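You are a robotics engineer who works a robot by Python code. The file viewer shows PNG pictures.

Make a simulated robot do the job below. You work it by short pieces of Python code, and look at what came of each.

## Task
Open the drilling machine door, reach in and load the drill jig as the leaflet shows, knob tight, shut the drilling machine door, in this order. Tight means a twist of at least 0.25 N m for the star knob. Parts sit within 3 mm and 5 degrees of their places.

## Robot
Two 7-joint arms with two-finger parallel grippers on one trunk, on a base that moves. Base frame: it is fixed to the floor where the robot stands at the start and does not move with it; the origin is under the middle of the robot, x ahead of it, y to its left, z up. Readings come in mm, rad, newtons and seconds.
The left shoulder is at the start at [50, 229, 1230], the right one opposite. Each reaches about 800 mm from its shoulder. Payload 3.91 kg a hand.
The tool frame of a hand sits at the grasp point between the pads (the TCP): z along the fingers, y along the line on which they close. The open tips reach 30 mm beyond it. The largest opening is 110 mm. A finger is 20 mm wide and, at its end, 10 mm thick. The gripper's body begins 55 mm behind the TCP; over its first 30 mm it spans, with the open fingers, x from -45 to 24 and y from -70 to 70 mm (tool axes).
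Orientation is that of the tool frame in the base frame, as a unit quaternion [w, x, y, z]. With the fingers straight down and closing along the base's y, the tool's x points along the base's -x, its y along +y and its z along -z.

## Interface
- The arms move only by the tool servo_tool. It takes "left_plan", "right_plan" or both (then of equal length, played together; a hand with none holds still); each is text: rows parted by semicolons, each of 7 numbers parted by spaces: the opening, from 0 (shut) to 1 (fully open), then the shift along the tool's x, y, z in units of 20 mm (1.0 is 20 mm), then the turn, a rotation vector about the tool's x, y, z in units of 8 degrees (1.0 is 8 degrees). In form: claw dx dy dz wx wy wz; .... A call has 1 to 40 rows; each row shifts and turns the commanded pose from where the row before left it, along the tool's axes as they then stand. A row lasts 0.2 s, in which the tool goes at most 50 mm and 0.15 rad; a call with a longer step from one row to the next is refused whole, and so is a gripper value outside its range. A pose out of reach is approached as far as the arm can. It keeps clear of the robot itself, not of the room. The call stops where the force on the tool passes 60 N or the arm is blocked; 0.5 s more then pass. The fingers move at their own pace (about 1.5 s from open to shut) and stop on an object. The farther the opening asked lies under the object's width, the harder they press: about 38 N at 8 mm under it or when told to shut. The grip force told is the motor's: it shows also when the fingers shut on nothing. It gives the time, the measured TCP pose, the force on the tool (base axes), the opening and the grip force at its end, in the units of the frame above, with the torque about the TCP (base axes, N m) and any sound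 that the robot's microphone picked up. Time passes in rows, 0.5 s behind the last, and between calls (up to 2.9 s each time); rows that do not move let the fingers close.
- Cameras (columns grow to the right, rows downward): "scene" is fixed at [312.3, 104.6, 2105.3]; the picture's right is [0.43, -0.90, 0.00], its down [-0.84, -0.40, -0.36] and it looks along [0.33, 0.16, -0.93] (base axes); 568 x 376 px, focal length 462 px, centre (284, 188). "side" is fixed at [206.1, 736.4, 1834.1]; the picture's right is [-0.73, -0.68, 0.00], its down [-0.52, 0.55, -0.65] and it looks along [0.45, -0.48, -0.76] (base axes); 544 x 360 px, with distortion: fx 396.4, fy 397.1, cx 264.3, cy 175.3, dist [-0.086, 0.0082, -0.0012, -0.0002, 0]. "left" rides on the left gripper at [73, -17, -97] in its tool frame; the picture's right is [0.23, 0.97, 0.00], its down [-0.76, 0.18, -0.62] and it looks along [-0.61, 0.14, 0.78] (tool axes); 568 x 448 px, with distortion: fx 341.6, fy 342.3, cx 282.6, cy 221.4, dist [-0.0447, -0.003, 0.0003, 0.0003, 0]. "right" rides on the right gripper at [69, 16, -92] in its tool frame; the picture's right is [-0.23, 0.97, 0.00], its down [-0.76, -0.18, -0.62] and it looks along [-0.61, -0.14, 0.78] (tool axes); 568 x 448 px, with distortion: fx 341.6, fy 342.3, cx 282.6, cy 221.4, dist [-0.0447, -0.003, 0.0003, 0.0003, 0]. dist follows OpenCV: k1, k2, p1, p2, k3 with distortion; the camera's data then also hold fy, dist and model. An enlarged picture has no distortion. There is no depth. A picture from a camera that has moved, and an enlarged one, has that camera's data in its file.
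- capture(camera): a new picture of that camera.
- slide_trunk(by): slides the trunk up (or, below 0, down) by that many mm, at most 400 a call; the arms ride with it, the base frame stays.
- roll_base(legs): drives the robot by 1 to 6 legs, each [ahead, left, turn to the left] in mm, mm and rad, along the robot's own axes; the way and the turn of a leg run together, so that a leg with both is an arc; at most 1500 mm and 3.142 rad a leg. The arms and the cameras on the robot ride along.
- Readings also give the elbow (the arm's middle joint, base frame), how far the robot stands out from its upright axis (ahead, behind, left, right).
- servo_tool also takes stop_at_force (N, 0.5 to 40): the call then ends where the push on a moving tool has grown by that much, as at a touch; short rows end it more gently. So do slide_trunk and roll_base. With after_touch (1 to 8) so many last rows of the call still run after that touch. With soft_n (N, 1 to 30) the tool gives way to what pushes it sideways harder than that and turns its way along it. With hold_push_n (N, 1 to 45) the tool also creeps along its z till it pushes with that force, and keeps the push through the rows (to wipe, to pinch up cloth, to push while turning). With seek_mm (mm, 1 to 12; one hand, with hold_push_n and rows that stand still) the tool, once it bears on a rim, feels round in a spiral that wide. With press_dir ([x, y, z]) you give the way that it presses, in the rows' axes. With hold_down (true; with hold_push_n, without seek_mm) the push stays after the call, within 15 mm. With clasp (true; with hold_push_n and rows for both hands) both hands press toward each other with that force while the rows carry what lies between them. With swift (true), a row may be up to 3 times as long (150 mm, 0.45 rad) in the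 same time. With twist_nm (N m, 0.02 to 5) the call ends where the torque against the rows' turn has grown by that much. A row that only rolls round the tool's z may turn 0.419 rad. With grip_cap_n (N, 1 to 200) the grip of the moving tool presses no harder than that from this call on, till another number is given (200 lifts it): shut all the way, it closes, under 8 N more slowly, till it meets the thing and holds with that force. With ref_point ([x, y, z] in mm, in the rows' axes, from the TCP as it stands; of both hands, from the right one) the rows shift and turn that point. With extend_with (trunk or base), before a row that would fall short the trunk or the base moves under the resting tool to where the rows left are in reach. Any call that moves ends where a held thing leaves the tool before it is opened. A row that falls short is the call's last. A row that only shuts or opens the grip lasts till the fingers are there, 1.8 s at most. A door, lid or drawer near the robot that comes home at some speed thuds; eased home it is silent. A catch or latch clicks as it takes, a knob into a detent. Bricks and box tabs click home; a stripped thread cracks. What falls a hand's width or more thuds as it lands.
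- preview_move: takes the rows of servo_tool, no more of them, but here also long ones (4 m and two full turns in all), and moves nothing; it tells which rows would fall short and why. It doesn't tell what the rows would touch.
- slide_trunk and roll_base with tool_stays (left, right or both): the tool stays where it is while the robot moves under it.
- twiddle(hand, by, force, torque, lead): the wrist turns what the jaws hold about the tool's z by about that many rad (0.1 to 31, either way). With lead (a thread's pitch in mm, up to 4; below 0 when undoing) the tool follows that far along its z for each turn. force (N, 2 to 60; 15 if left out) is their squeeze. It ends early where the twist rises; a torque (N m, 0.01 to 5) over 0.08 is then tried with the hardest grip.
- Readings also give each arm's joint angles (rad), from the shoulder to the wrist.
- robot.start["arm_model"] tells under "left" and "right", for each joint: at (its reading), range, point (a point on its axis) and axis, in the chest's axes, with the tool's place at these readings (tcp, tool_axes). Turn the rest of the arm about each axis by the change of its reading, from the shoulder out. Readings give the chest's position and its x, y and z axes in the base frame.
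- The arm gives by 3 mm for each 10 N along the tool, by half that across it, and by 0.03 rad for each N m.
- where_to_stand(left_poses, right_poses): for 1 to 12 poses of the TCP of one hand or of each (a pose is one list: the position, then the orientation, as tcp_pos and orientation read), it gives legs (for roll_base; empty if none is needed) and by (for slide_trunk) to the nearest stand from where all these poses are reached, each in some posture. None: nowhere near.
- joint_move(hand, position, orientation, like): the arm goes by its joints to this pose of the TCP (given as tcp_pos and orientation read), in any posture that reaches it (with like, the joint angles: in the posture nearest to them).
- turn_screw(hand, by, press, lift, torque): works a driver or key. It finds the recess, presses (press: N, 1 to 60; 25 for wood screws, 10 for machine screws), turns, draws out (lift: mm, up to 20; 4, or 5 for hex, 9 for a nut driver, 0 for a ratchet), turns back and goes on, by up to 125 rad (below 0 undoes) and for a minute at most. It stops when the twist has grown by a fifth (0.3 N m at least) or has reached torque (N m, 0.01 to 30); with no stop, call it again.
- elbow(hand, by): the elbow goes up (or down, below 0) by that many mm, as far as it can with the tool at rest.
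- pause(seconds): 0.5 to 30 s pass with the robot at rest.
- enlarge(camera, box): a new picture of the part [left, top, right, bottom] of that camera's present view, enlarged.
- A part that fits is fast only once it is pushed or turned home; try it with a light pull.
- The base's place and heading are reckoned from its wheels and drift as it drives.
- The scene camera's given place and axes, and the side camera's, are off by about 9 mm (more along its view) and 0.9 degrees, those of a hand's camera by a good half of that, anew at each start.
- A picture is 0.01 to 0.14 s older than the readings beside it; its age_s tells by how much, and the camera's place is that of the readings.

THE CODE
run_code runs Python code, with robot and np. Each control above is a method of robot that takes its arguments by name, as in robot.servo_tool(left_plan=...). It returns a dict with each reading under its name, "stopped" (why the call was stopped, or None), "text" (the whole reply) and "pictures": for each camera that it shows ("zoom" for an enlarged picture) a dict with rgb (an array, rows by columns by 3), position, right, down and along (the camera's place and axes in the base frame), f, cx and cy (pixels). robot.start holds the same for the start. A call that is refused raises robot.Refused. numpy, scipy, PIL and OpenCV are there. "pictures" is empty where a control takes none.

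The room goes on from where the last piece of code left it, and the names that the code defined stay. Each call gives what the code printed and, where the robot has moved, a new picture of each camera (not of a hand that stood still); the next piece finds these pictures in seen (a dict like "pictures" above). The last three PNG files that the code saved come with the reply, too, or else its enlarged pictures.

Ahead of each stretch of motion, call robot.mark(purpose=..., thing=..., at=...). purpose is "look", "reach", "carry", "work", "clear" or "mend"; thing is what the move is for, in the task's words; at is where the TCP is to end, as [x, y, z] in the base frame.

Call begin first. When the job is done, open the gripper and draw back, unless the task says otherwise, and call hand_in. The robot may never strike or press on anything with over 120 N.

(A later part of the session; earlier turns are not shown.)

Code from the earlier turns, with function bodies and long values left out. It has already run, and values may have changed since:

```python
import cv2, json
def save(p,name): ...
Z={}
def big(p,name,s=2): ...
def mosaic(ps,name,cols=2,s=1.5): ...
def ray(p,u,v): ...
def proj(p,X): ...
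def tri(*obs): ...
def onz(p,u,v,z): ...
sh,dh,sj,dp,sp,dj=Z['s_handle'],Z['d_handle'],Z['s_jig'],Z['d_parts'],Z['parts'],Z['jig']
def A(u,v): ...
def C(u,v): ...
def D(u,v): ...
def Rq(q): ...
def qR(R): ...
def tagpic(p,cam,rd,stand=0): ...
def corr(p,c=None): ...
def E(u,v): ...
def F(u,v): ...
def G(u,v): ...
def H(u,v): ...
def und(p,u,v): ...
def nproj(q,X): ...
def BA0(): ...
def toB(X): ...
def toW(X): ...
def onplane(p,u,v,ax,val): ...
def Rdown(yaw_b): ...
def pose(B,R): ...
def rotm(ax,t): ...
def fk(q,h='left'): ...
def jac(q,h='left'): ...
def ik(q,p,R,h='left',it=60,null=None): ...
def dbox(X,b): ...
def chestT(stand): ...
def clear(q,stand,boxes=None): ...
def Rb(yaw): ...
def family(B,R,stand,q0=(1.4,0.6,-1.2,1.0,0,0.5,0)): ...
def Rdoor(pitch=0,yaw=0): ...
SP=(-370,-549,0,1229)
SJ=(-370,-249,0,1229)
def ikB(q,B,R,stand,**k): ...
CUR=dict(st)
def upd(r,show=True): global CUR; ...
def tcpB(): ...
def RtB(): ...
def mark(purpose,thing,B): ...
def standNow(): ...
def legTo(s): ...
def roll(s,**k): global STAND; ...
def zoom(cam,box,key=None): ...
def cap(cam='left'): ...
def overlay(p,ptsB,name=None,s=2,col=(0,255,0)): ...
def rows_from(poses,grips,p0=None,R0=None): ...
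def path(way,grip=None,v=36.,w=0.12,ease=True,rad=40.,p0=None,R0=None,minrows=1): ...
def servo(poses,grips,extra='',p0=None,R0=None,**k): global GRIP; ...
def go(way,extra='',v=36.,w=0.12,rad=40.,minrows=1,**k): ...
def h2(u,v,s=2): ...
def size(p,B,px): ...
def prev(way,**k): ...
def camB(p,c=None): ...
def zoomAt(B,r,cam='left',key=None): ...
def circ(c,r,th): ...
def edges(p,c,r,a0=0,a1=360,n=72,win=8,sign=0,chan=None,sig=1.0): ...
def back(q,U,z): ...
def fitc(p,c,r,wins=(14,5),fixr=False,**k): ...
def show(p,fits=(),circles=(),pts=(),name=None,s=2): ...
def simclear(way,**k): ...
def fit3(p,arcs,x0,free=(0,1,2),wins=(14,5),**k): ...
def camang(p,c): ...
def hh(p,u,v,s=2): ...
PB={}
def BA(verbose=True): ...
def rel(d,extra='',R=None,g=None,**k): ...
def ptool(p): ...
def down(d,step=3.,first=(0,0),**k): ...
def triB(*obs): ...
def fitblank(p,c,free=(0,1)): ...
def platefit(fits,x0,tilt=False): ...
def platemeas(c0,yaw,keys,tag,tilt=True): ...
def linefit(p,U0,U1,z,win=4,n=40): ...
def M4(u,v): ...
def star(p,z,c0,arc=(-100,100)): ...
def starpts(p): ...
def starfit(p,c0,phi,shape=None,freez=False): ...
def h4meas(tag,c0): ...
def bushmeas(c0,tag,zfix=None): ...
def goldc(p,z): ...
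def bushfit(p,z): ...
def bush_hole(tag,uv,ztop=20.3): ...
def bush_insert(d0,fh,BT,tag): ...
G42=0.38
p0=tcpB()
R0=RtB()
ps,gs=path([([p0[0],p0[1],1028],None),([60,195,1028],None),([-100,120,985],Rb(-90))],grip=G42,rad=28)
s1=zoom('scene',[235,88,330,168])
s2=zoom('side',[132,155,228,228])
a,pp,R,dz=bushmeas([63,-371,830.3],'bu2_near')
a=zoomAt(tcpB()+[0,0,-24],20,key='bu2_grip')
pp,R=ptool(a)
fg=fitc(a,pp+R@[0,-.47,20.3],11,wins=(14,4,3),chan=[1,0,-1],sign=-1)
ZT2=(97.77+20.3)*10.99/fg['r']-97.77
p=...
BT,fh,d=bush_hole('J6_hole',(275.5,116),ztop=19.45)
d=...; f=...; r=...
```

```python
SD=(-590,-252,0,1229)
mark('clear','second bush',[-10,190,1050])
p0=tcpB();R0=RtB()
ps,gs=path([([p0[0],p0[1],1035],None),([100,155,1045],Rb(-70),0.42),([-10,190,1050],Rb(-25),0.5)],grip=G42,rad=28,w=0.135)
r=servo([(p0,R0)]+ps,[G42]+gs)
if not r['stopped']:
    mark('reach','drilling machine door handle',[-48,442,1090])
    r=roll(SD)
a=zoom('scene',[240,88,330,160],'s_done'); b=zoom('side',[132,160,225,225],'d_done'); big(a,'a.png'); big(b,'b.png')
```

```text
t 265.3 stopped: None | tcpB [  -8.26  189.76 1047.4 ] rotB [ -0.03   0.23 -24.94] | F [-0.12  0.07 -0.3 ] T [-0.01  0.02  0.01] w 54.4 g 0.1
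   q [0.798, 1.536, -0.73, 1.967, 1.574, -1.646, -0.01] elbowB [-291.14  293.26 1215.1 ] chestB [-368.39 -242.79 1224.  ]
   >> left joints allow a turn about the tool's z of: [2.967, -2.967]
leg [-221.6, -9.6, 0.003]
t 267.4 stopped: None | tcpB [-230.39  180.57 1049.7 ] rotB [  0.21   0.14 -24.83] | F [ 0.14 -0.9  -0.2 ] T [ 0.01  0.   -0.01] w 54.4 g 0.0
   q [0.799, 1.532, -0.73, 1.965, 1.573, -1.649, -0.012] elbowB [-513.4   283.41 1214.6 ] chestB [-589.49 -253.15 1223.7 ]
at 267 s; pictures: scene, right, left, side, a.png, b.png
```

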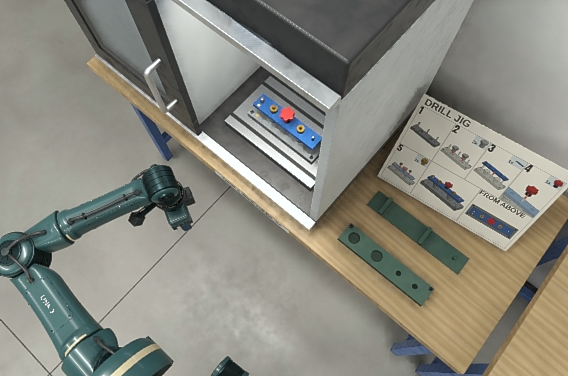

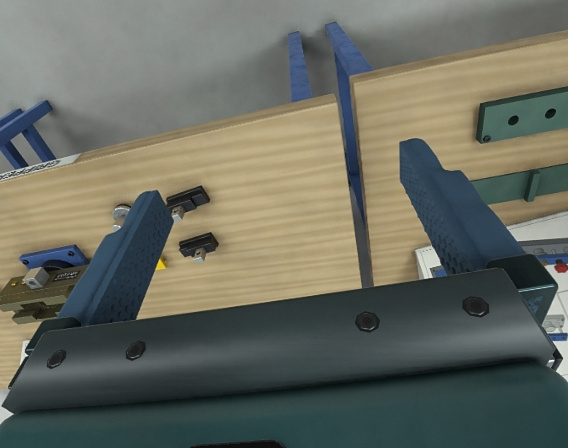

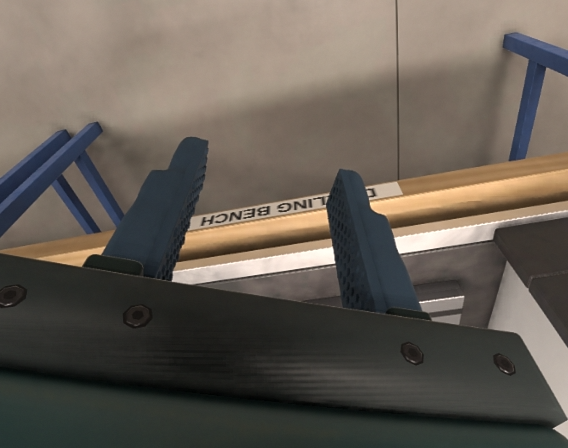

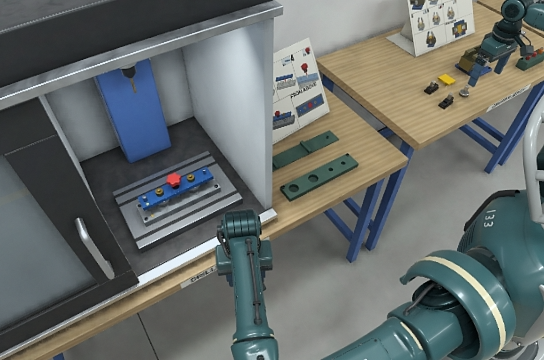

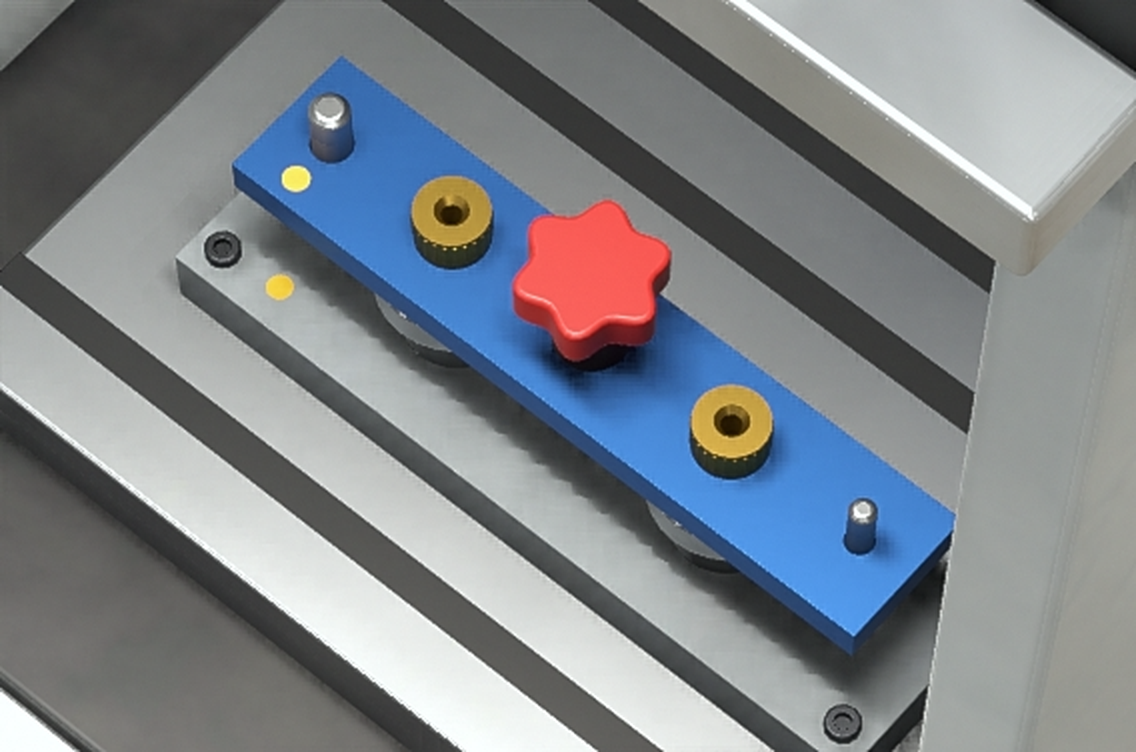

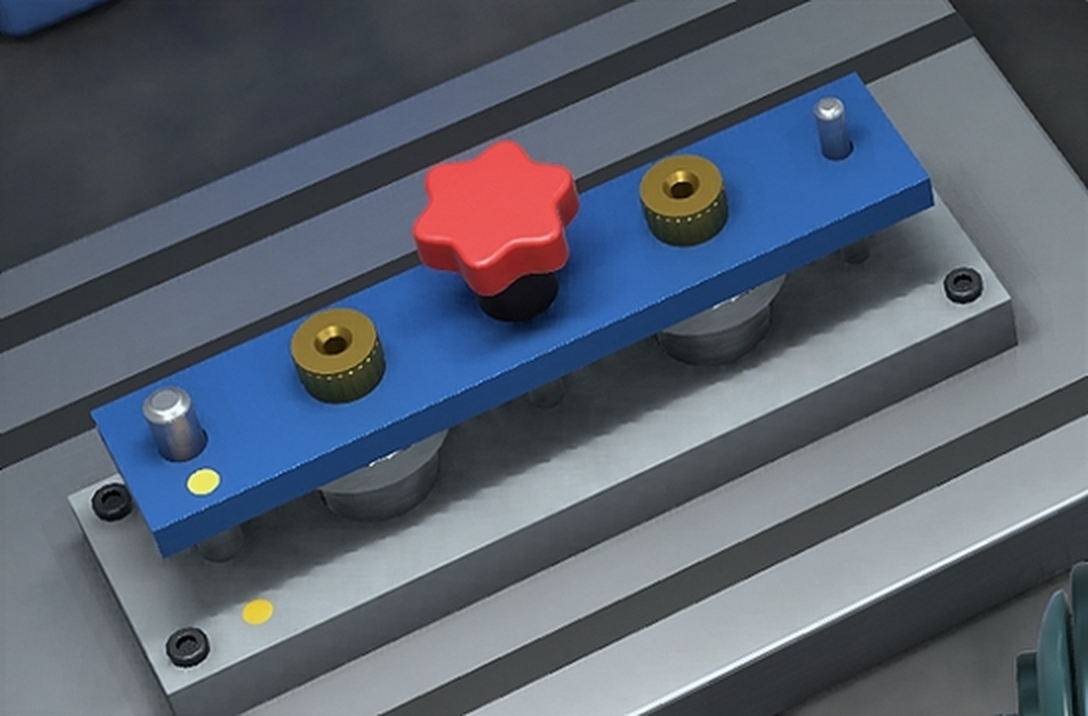

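```python
print('bushL',triB(hh(a,451.5,212),hh(b,334,341)),'bushR',triB(hh(a,731.5,421),hh(b,681,185)),'knob',triB(hh(a,593,268),hh(b,494.5,203)),'dot',triB(hh(a,296,178.5),hh(b,203.5,481.5)))
PITCH=28
w_=[([-175,400,1090],Rdoor(PITCH+8),0.5),([-125,441,1090],Rdoor(PITCH),0.5)]
full=w_+[([-48,441,1090],None),([-48,0,1090],None)]
simclear(w_); 
ps,gs=path(full,rad=5); q=np.array(CUR['left_joint angles']); s=standNow()
for i,(B_,R_) in enumerate(ps):
    q,e=ikB(q,B_,R_,s)
    if i%3==0 or i==len(ps)-1: print(B_,q,round(e,1),clear(q,s)[1])
prev(full,rad=5)
```

```text
bushL (array([178.33, 241.21, 950.66]), [0.0, 0.0]) bushR (array([178.38, 141.25, 951.11]), [0.1, 0.1]) knob (array([179.17, 191.01, 974.72]), [0.5, 0.5]) dot (array([163.63, 286.16, 938.1 ]), [0.1, 0.1])
min clear 188  max ik err 0.0 q [ 1.22  1.66 -1.42  1.19  2.57 -0.55 -1.06] elbow [-545.73  286.38 1229.21]
[-227.58  191.72 1051.75] [ 0.79  1.58 -0.73  1.96  1.59 -1.57 -0.03] 0.0 [-521.8   285.97 1227.3 ]
[-208.82  266.02 1065.39] [ 0.78  1.83 -0.88  1.85  1.74 -1.08 -0.2 ] 0.0 [-575.12  279.59 1278.12]
[-190.07  340.32 1079.04] [ 0.89  1.89 -1.1   1.68  1.99 -0.71 -0.44] 0.0 [-596.88  275.53 1281.84]
[-158.9  413.2 1090. ] [ 1.13  1.8  -1.35  1.41  2.38 -0.53 -0.83] 0.0 [-582.67  282.41 1249.12]
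[ -63.54  441.   1090.  ] [ 1.25  1.45 -1.35  0.96  2.43 -0.61 -0.98] 0.0 [-484.16  281.23 1209.97]
[ -48.    349.72 1090.  ] [ 1.32  1.53 -1.45  1.38  1.95 -0.39 -0.41] 0.0 [-506.76  284.72 1217.88]
[ -48.   244.8 1090. ] [ 1.34  1.54 -1.47  1.74  1.07 -0.41  0.53] 0.0 [-511.04  285.16 1219.08]
[ -48.    139.89 1090.  ] [ 1.33  1.44 -1.46  1.99  0.62 -0.65  1.04] 0.0 [-479.65  280.44 1211.36]
[ -48.     34.97 1090.  ] [ 1.32  1.21 -1.44  2.12  0.44 -0.97  1.26] 0.0 [-415.49  259.25 1194.87]
[ -48.    0. 1090.] [ 1.32  1.12 -1.44  2.14  0.41 -1.08  1.31] 0.0 [-389.24  245.49 1188.37]
27 every row is in reach
at 267 s; pictures: scene, side
```

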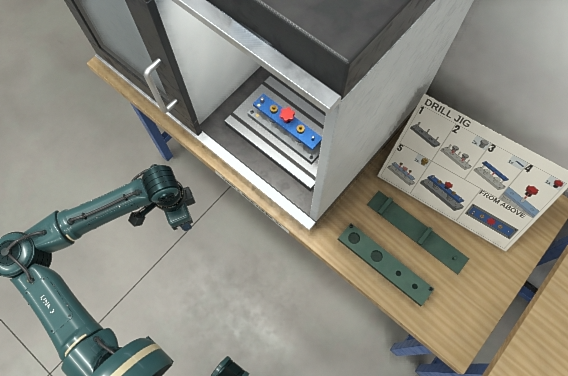

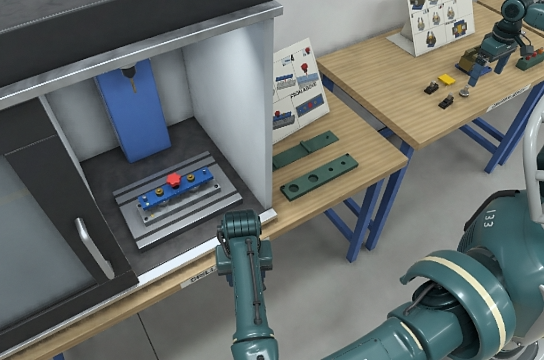

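```python
r=go(w_,w=0.13)
L=cap(); Z['close_pre']=L
overlay(L,[[-44.5,441,z] for z in range(1000,1190,20)]+[[2,484.4,z] for z in range(920,1400,40)]+[[0,396,z] for z in range(920,1400,40)]+[PB['j_pinLt'],PB['j_pinRt']],'a.png')
print('handle by fixed cams', triB(hh(zoom('scene',[135,50,195,120],'s_h2'),0,0),hh(zoom('side',[60,205,130,290],'d_h2'),0,0)) is not None)
mosaic([Z['s_h2'],Z['d_h2']],'m.png')
```

```text
t 270.1 stopped: None | tcpB [-125.93  442.17 1088.  ] rotB [ -0.33 -61.79  -0.19] | F [-0.66  0.13 -0.6 ] T [-0.01  0.03 -0.01] w 54.4 g 0.1
   q [1.213, 1.651, -1.435, 1.168, 2.609, -0.555, -1.093] elbowB [-541.7   285.84 1233.1 ] chestB [-589.74 -252.6  1229.6 ]
   >> left joints allow a turn about the tool's z of: [1.92, -4.189]
handle by fixed cams True
at 270 s; pictures: scene, left, side, a.png, m.png
```

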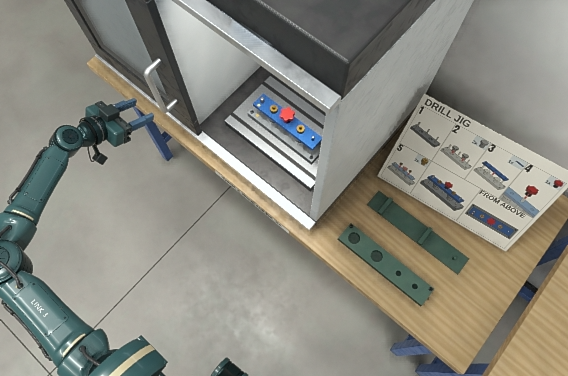

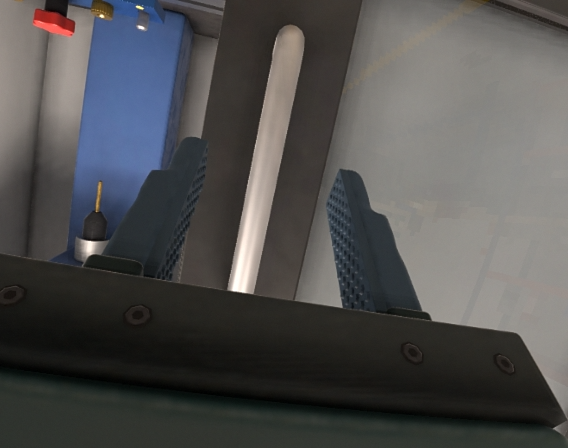

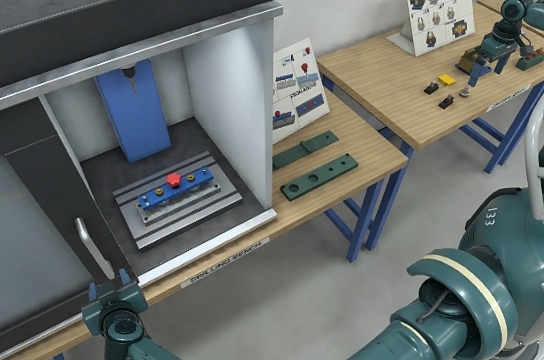

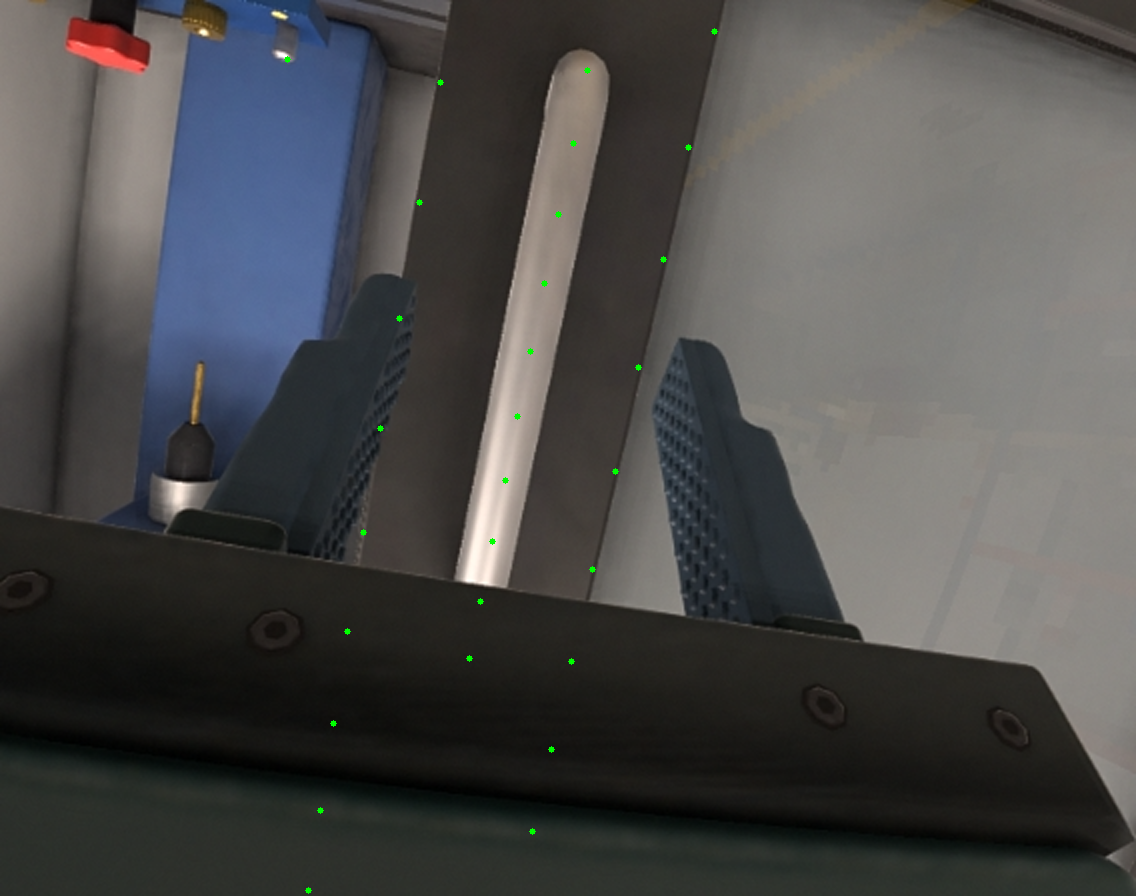

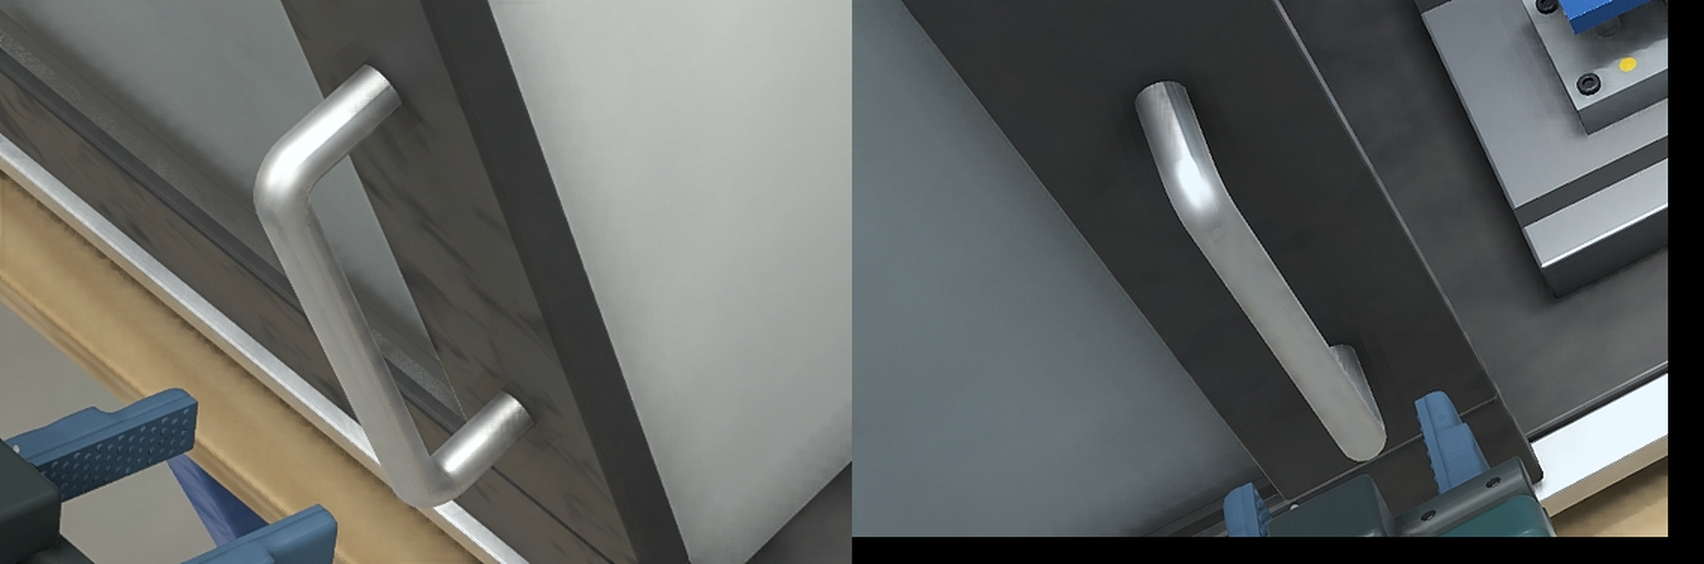

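```python
p=tcpB(); pp,R=ptool(L); pm=(p+pp)/2
r=go([(p+(np.array([-50,440,1090])-pm),Rdoor(PITCH),0.4)],extra='; 0 0 0 0 0 0 0',v=20)
if 13<CUR['left_width']<19 and not r['stopped']:
    mark('work','drilling machine door',[-50,0,1090])
    p=tcpB(); R0=RtB()
    ds=[5,14,28,48,72,100,130,160,190,220,250,280,310,338,362,382,398,410,418,423]
    ps=[(p+[0,-x,0],R0) for x in ds]
    r=servo(ps,[0]*len(ps))
```

```text
t 272.4 stopped: None | tcpB [ -48.18  441.84 1089.8 ] rotB [  0.08 -62.19   0.14] | F [1.08 0.6  0.4 ] T [ 0.01 -0.01  0.03] w 15.8 g 37.9
   q [1.257, 1.391, -1.354, 0.883, 2.433, -0.616, -1.002] elbowB [-467.36  279.33 1209.2 ] chestB [-589.74 -252.6  1229.6 ]
   >> left joints allow a turn about the tool's z of: [2.094, -4.189]
t 276.8 stopped: None | tcpB [ -47.79   21.01 1089.8 ] rotB [  0.47 -62.37   0.61] | F [1.17 3.73 1.3 ] T [-0.03 -0.03  0.2 ] w 15.8 g 37.5
   q [1.293, 1.162, -1.438, 2.126, 0.382, -1.026, 1.311] elbowB [-404.2   253.54 1195.3 ] chestB [-589.35 -252.49 1232.6 ]
   >> left joints allow a turn about the tool's z of: [4.887, -3.316]
at 277 s; pictures: scene, left, side
```

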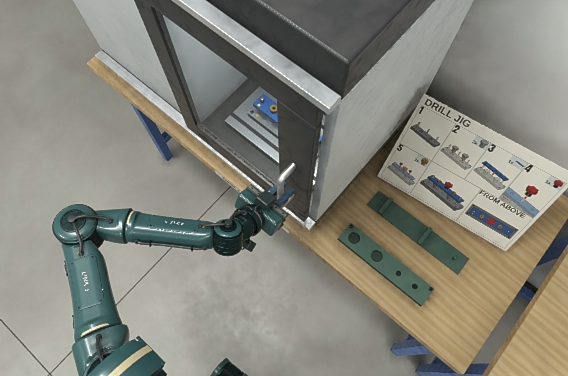

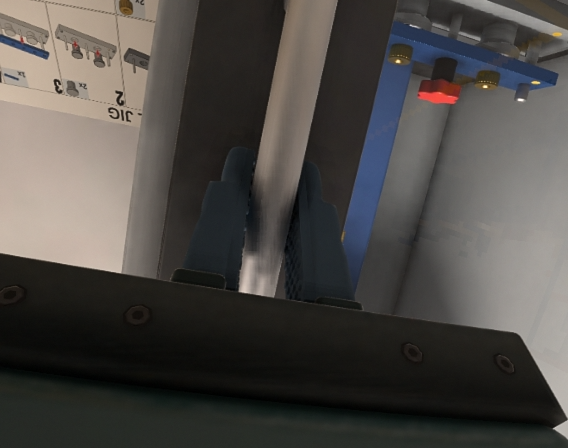

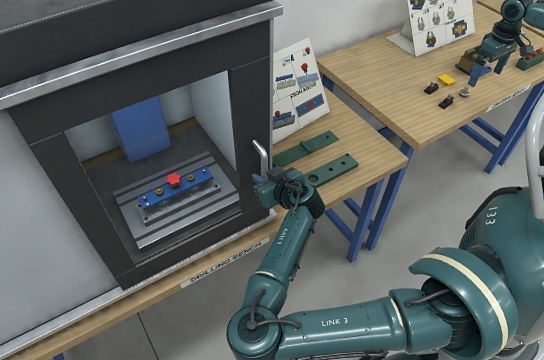

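```python
p=tcpB(); R0=RtB()
ps=[(p+[0,-3*i,0],R0) for i in range(1,10)]
r=servo(ps,[0]*len(ps),stop_at_force=9)
a=zoom('scene',[250,150,340,240]); b=zoom('side',[225,120,315,230])
mosaic([a,sh,b,dh],'m.png',s=1.3)
```

```text
t 279.3 stopped: stopped in row 9 (left hand): the force on the tool changed by as much as was asked; the commanded pose now lies on the row's line, as far along as the tool got | tcpB [ -47.05    2.05 1089.8 ] rotB [  0.47 -62.37   0.61] | F [-1.09  4.06 -0.6 ] T [-0.05  0.01 -0.04] w 15.8 g 37.8
   q [1.33, 1.11, -1.475, 2.133, 0.374, -1.082, 1.344] elbowB [-388.23  243.44 1194.7 ] chestB [-590.34 -253.07 1229.2 ]
   >> left joints allow a turn about the tool's z of: [4.887, -3.142]
   >> heard: thud
   >> stopped in row 9 (left hand): the force on the tool changed by as much as was asked; the commanded pose now lies on the row's line, as far along as the tool got
at 279 s; pictures: scene, left, side, m.png
```

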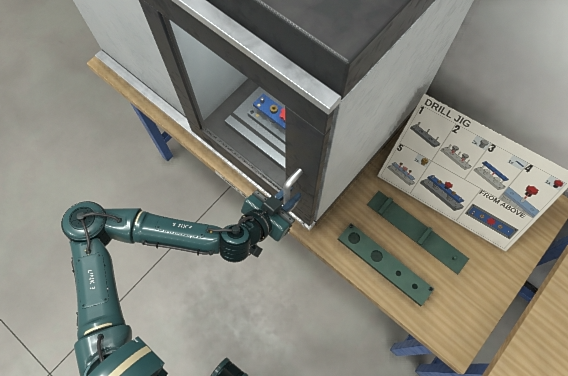

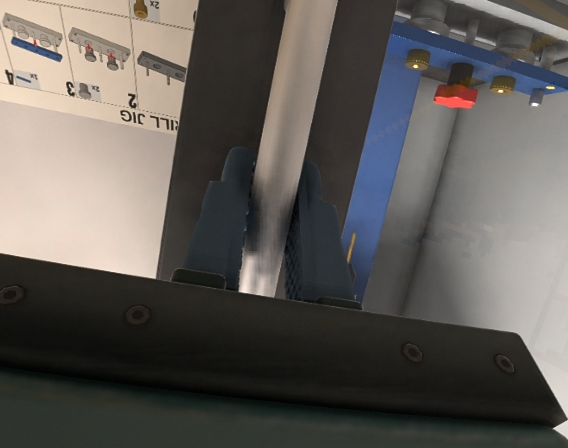

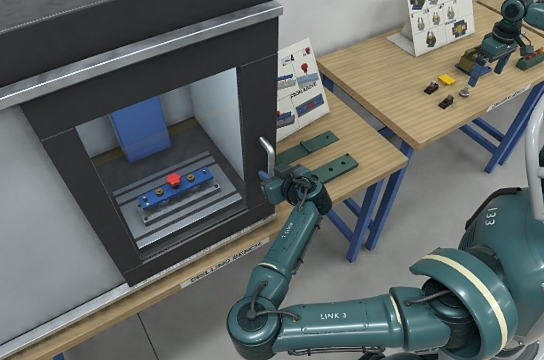

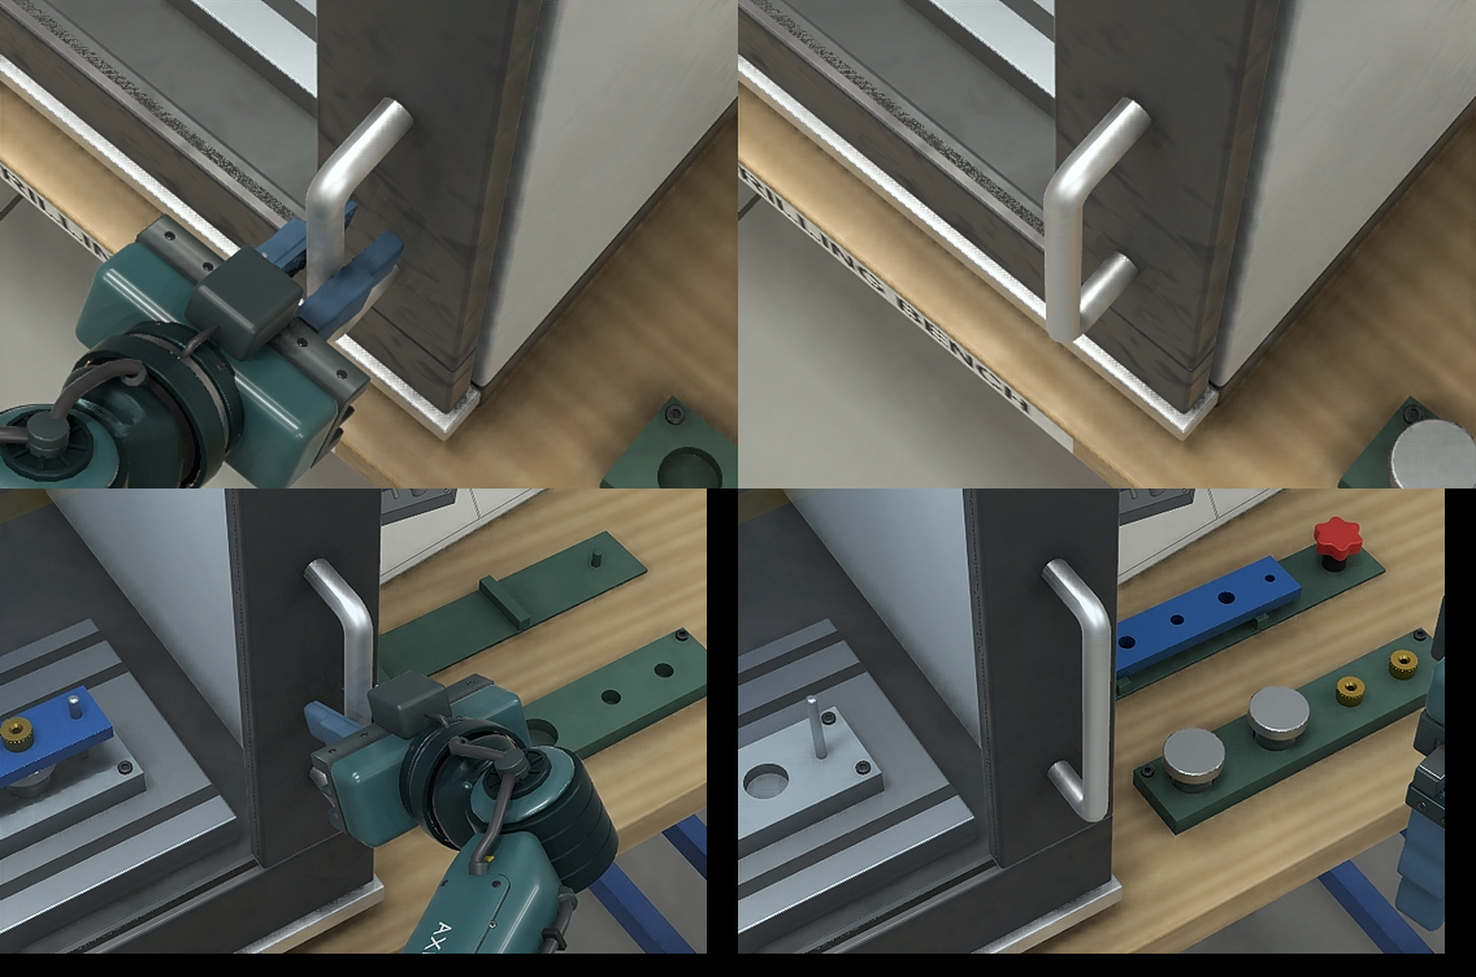

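```python
p0=tcpB();R0=RtB(); end=p0+[-92,15,45]
mark('clear','drilling machine door handle',end)
ps,gs=path([(p0+[-50,0,25],None,0.8),(end,None,1.0)],grip=0.45,v=22,rad=20)
r=servo([(p0,R0)]+ps,[0.45]+gs)
a=zoom('scene',[250,150,340,240]); b=zoom('side',[132,160,225,225]); c=zoom('side',[225,120,315,230])
g=lambda p:cv2.cvtColor(np.ascontiguousarray(p['rgb']),cv2.COLOR_RGB2GRAY).astype(np.float32)
print('door shift vs start, px',cv2.phaseCorrelate(g(a)[40:170,225:400],g(sh)[40:170,225:400]),'jig shift',cv2.phaseCorrelate(g(b),g(Z['d_done'])))
mosaic([a,b,c,dh],'m.png',s=1.3)
```

```text
t 282.1 stopped: None | tcpB [-140.64   17.79 1136.2 ] rotB [  0.23 -62.43   0.24] | F [-0.03  0.1   0.7 ] T [-0.01  0.01  0.  ] w 107.4 g 0.1
   q [1.367, 1.368, -1.384, 2.482, 0.501, -1.185, 1.325] elbowB [-457.08  271.11 1218.9 ] chestB [-590.3  -253.58 1229.2 ]
   >> left joints allow a turn about the tool's z of: [4.363, -1.745]
door shift vs start, px ((-0.005869368559388022, 0.49819286499308646), 1.0024805123129008) jig shift ((0.04563370211610618, 0.047134910668916064), 0.8469817785569179)
at 282 s; pictures: scene, left, side, m.png
```

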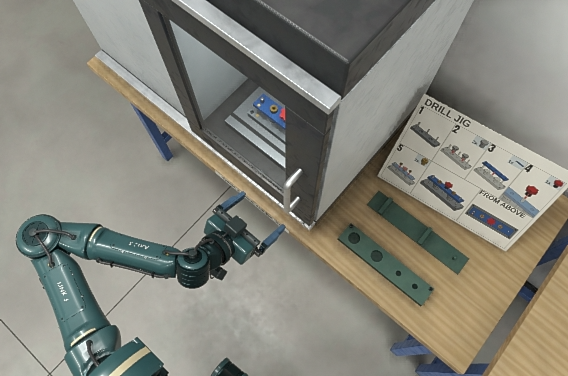

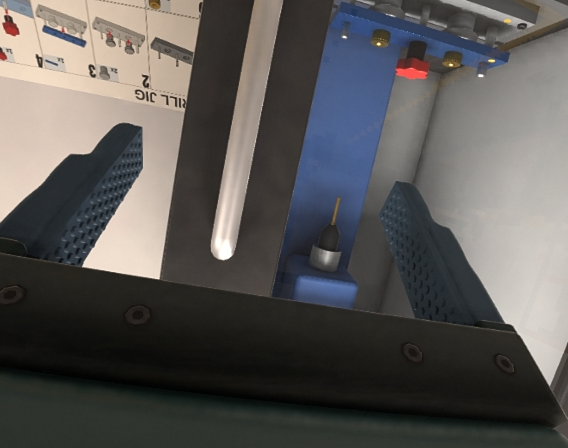

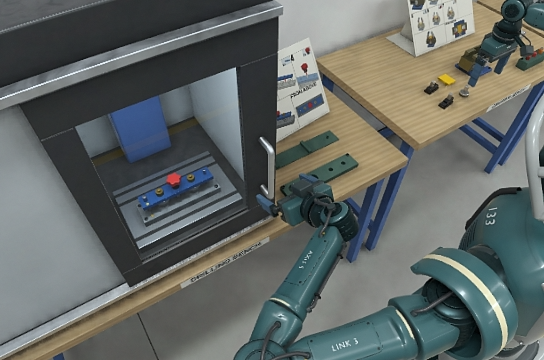

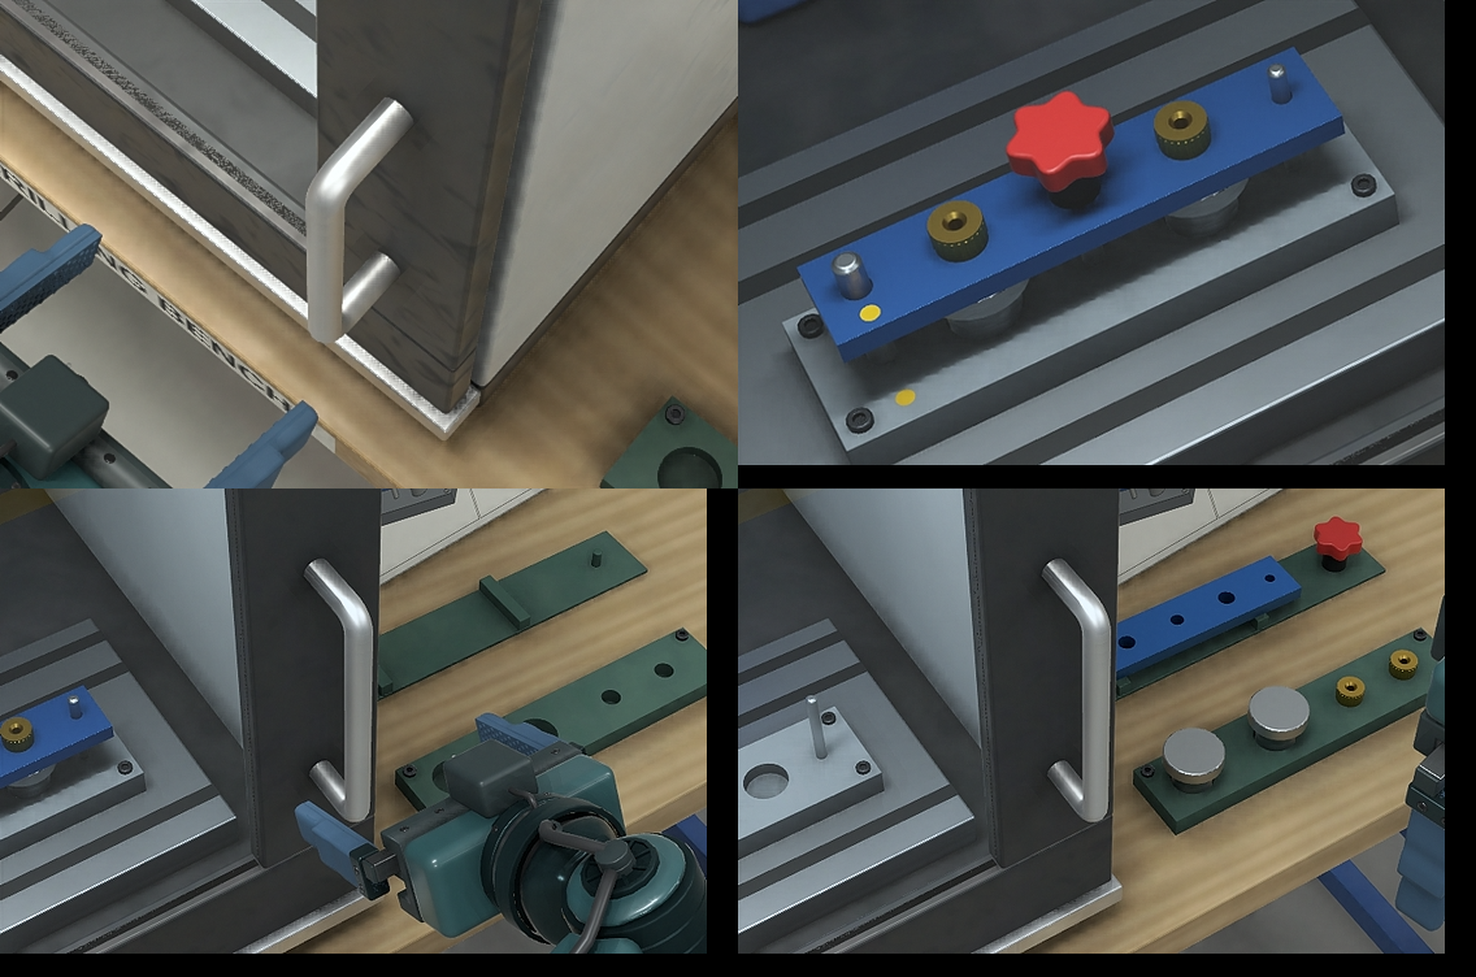

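Request:
hand_in()

```text
Handed in.
```

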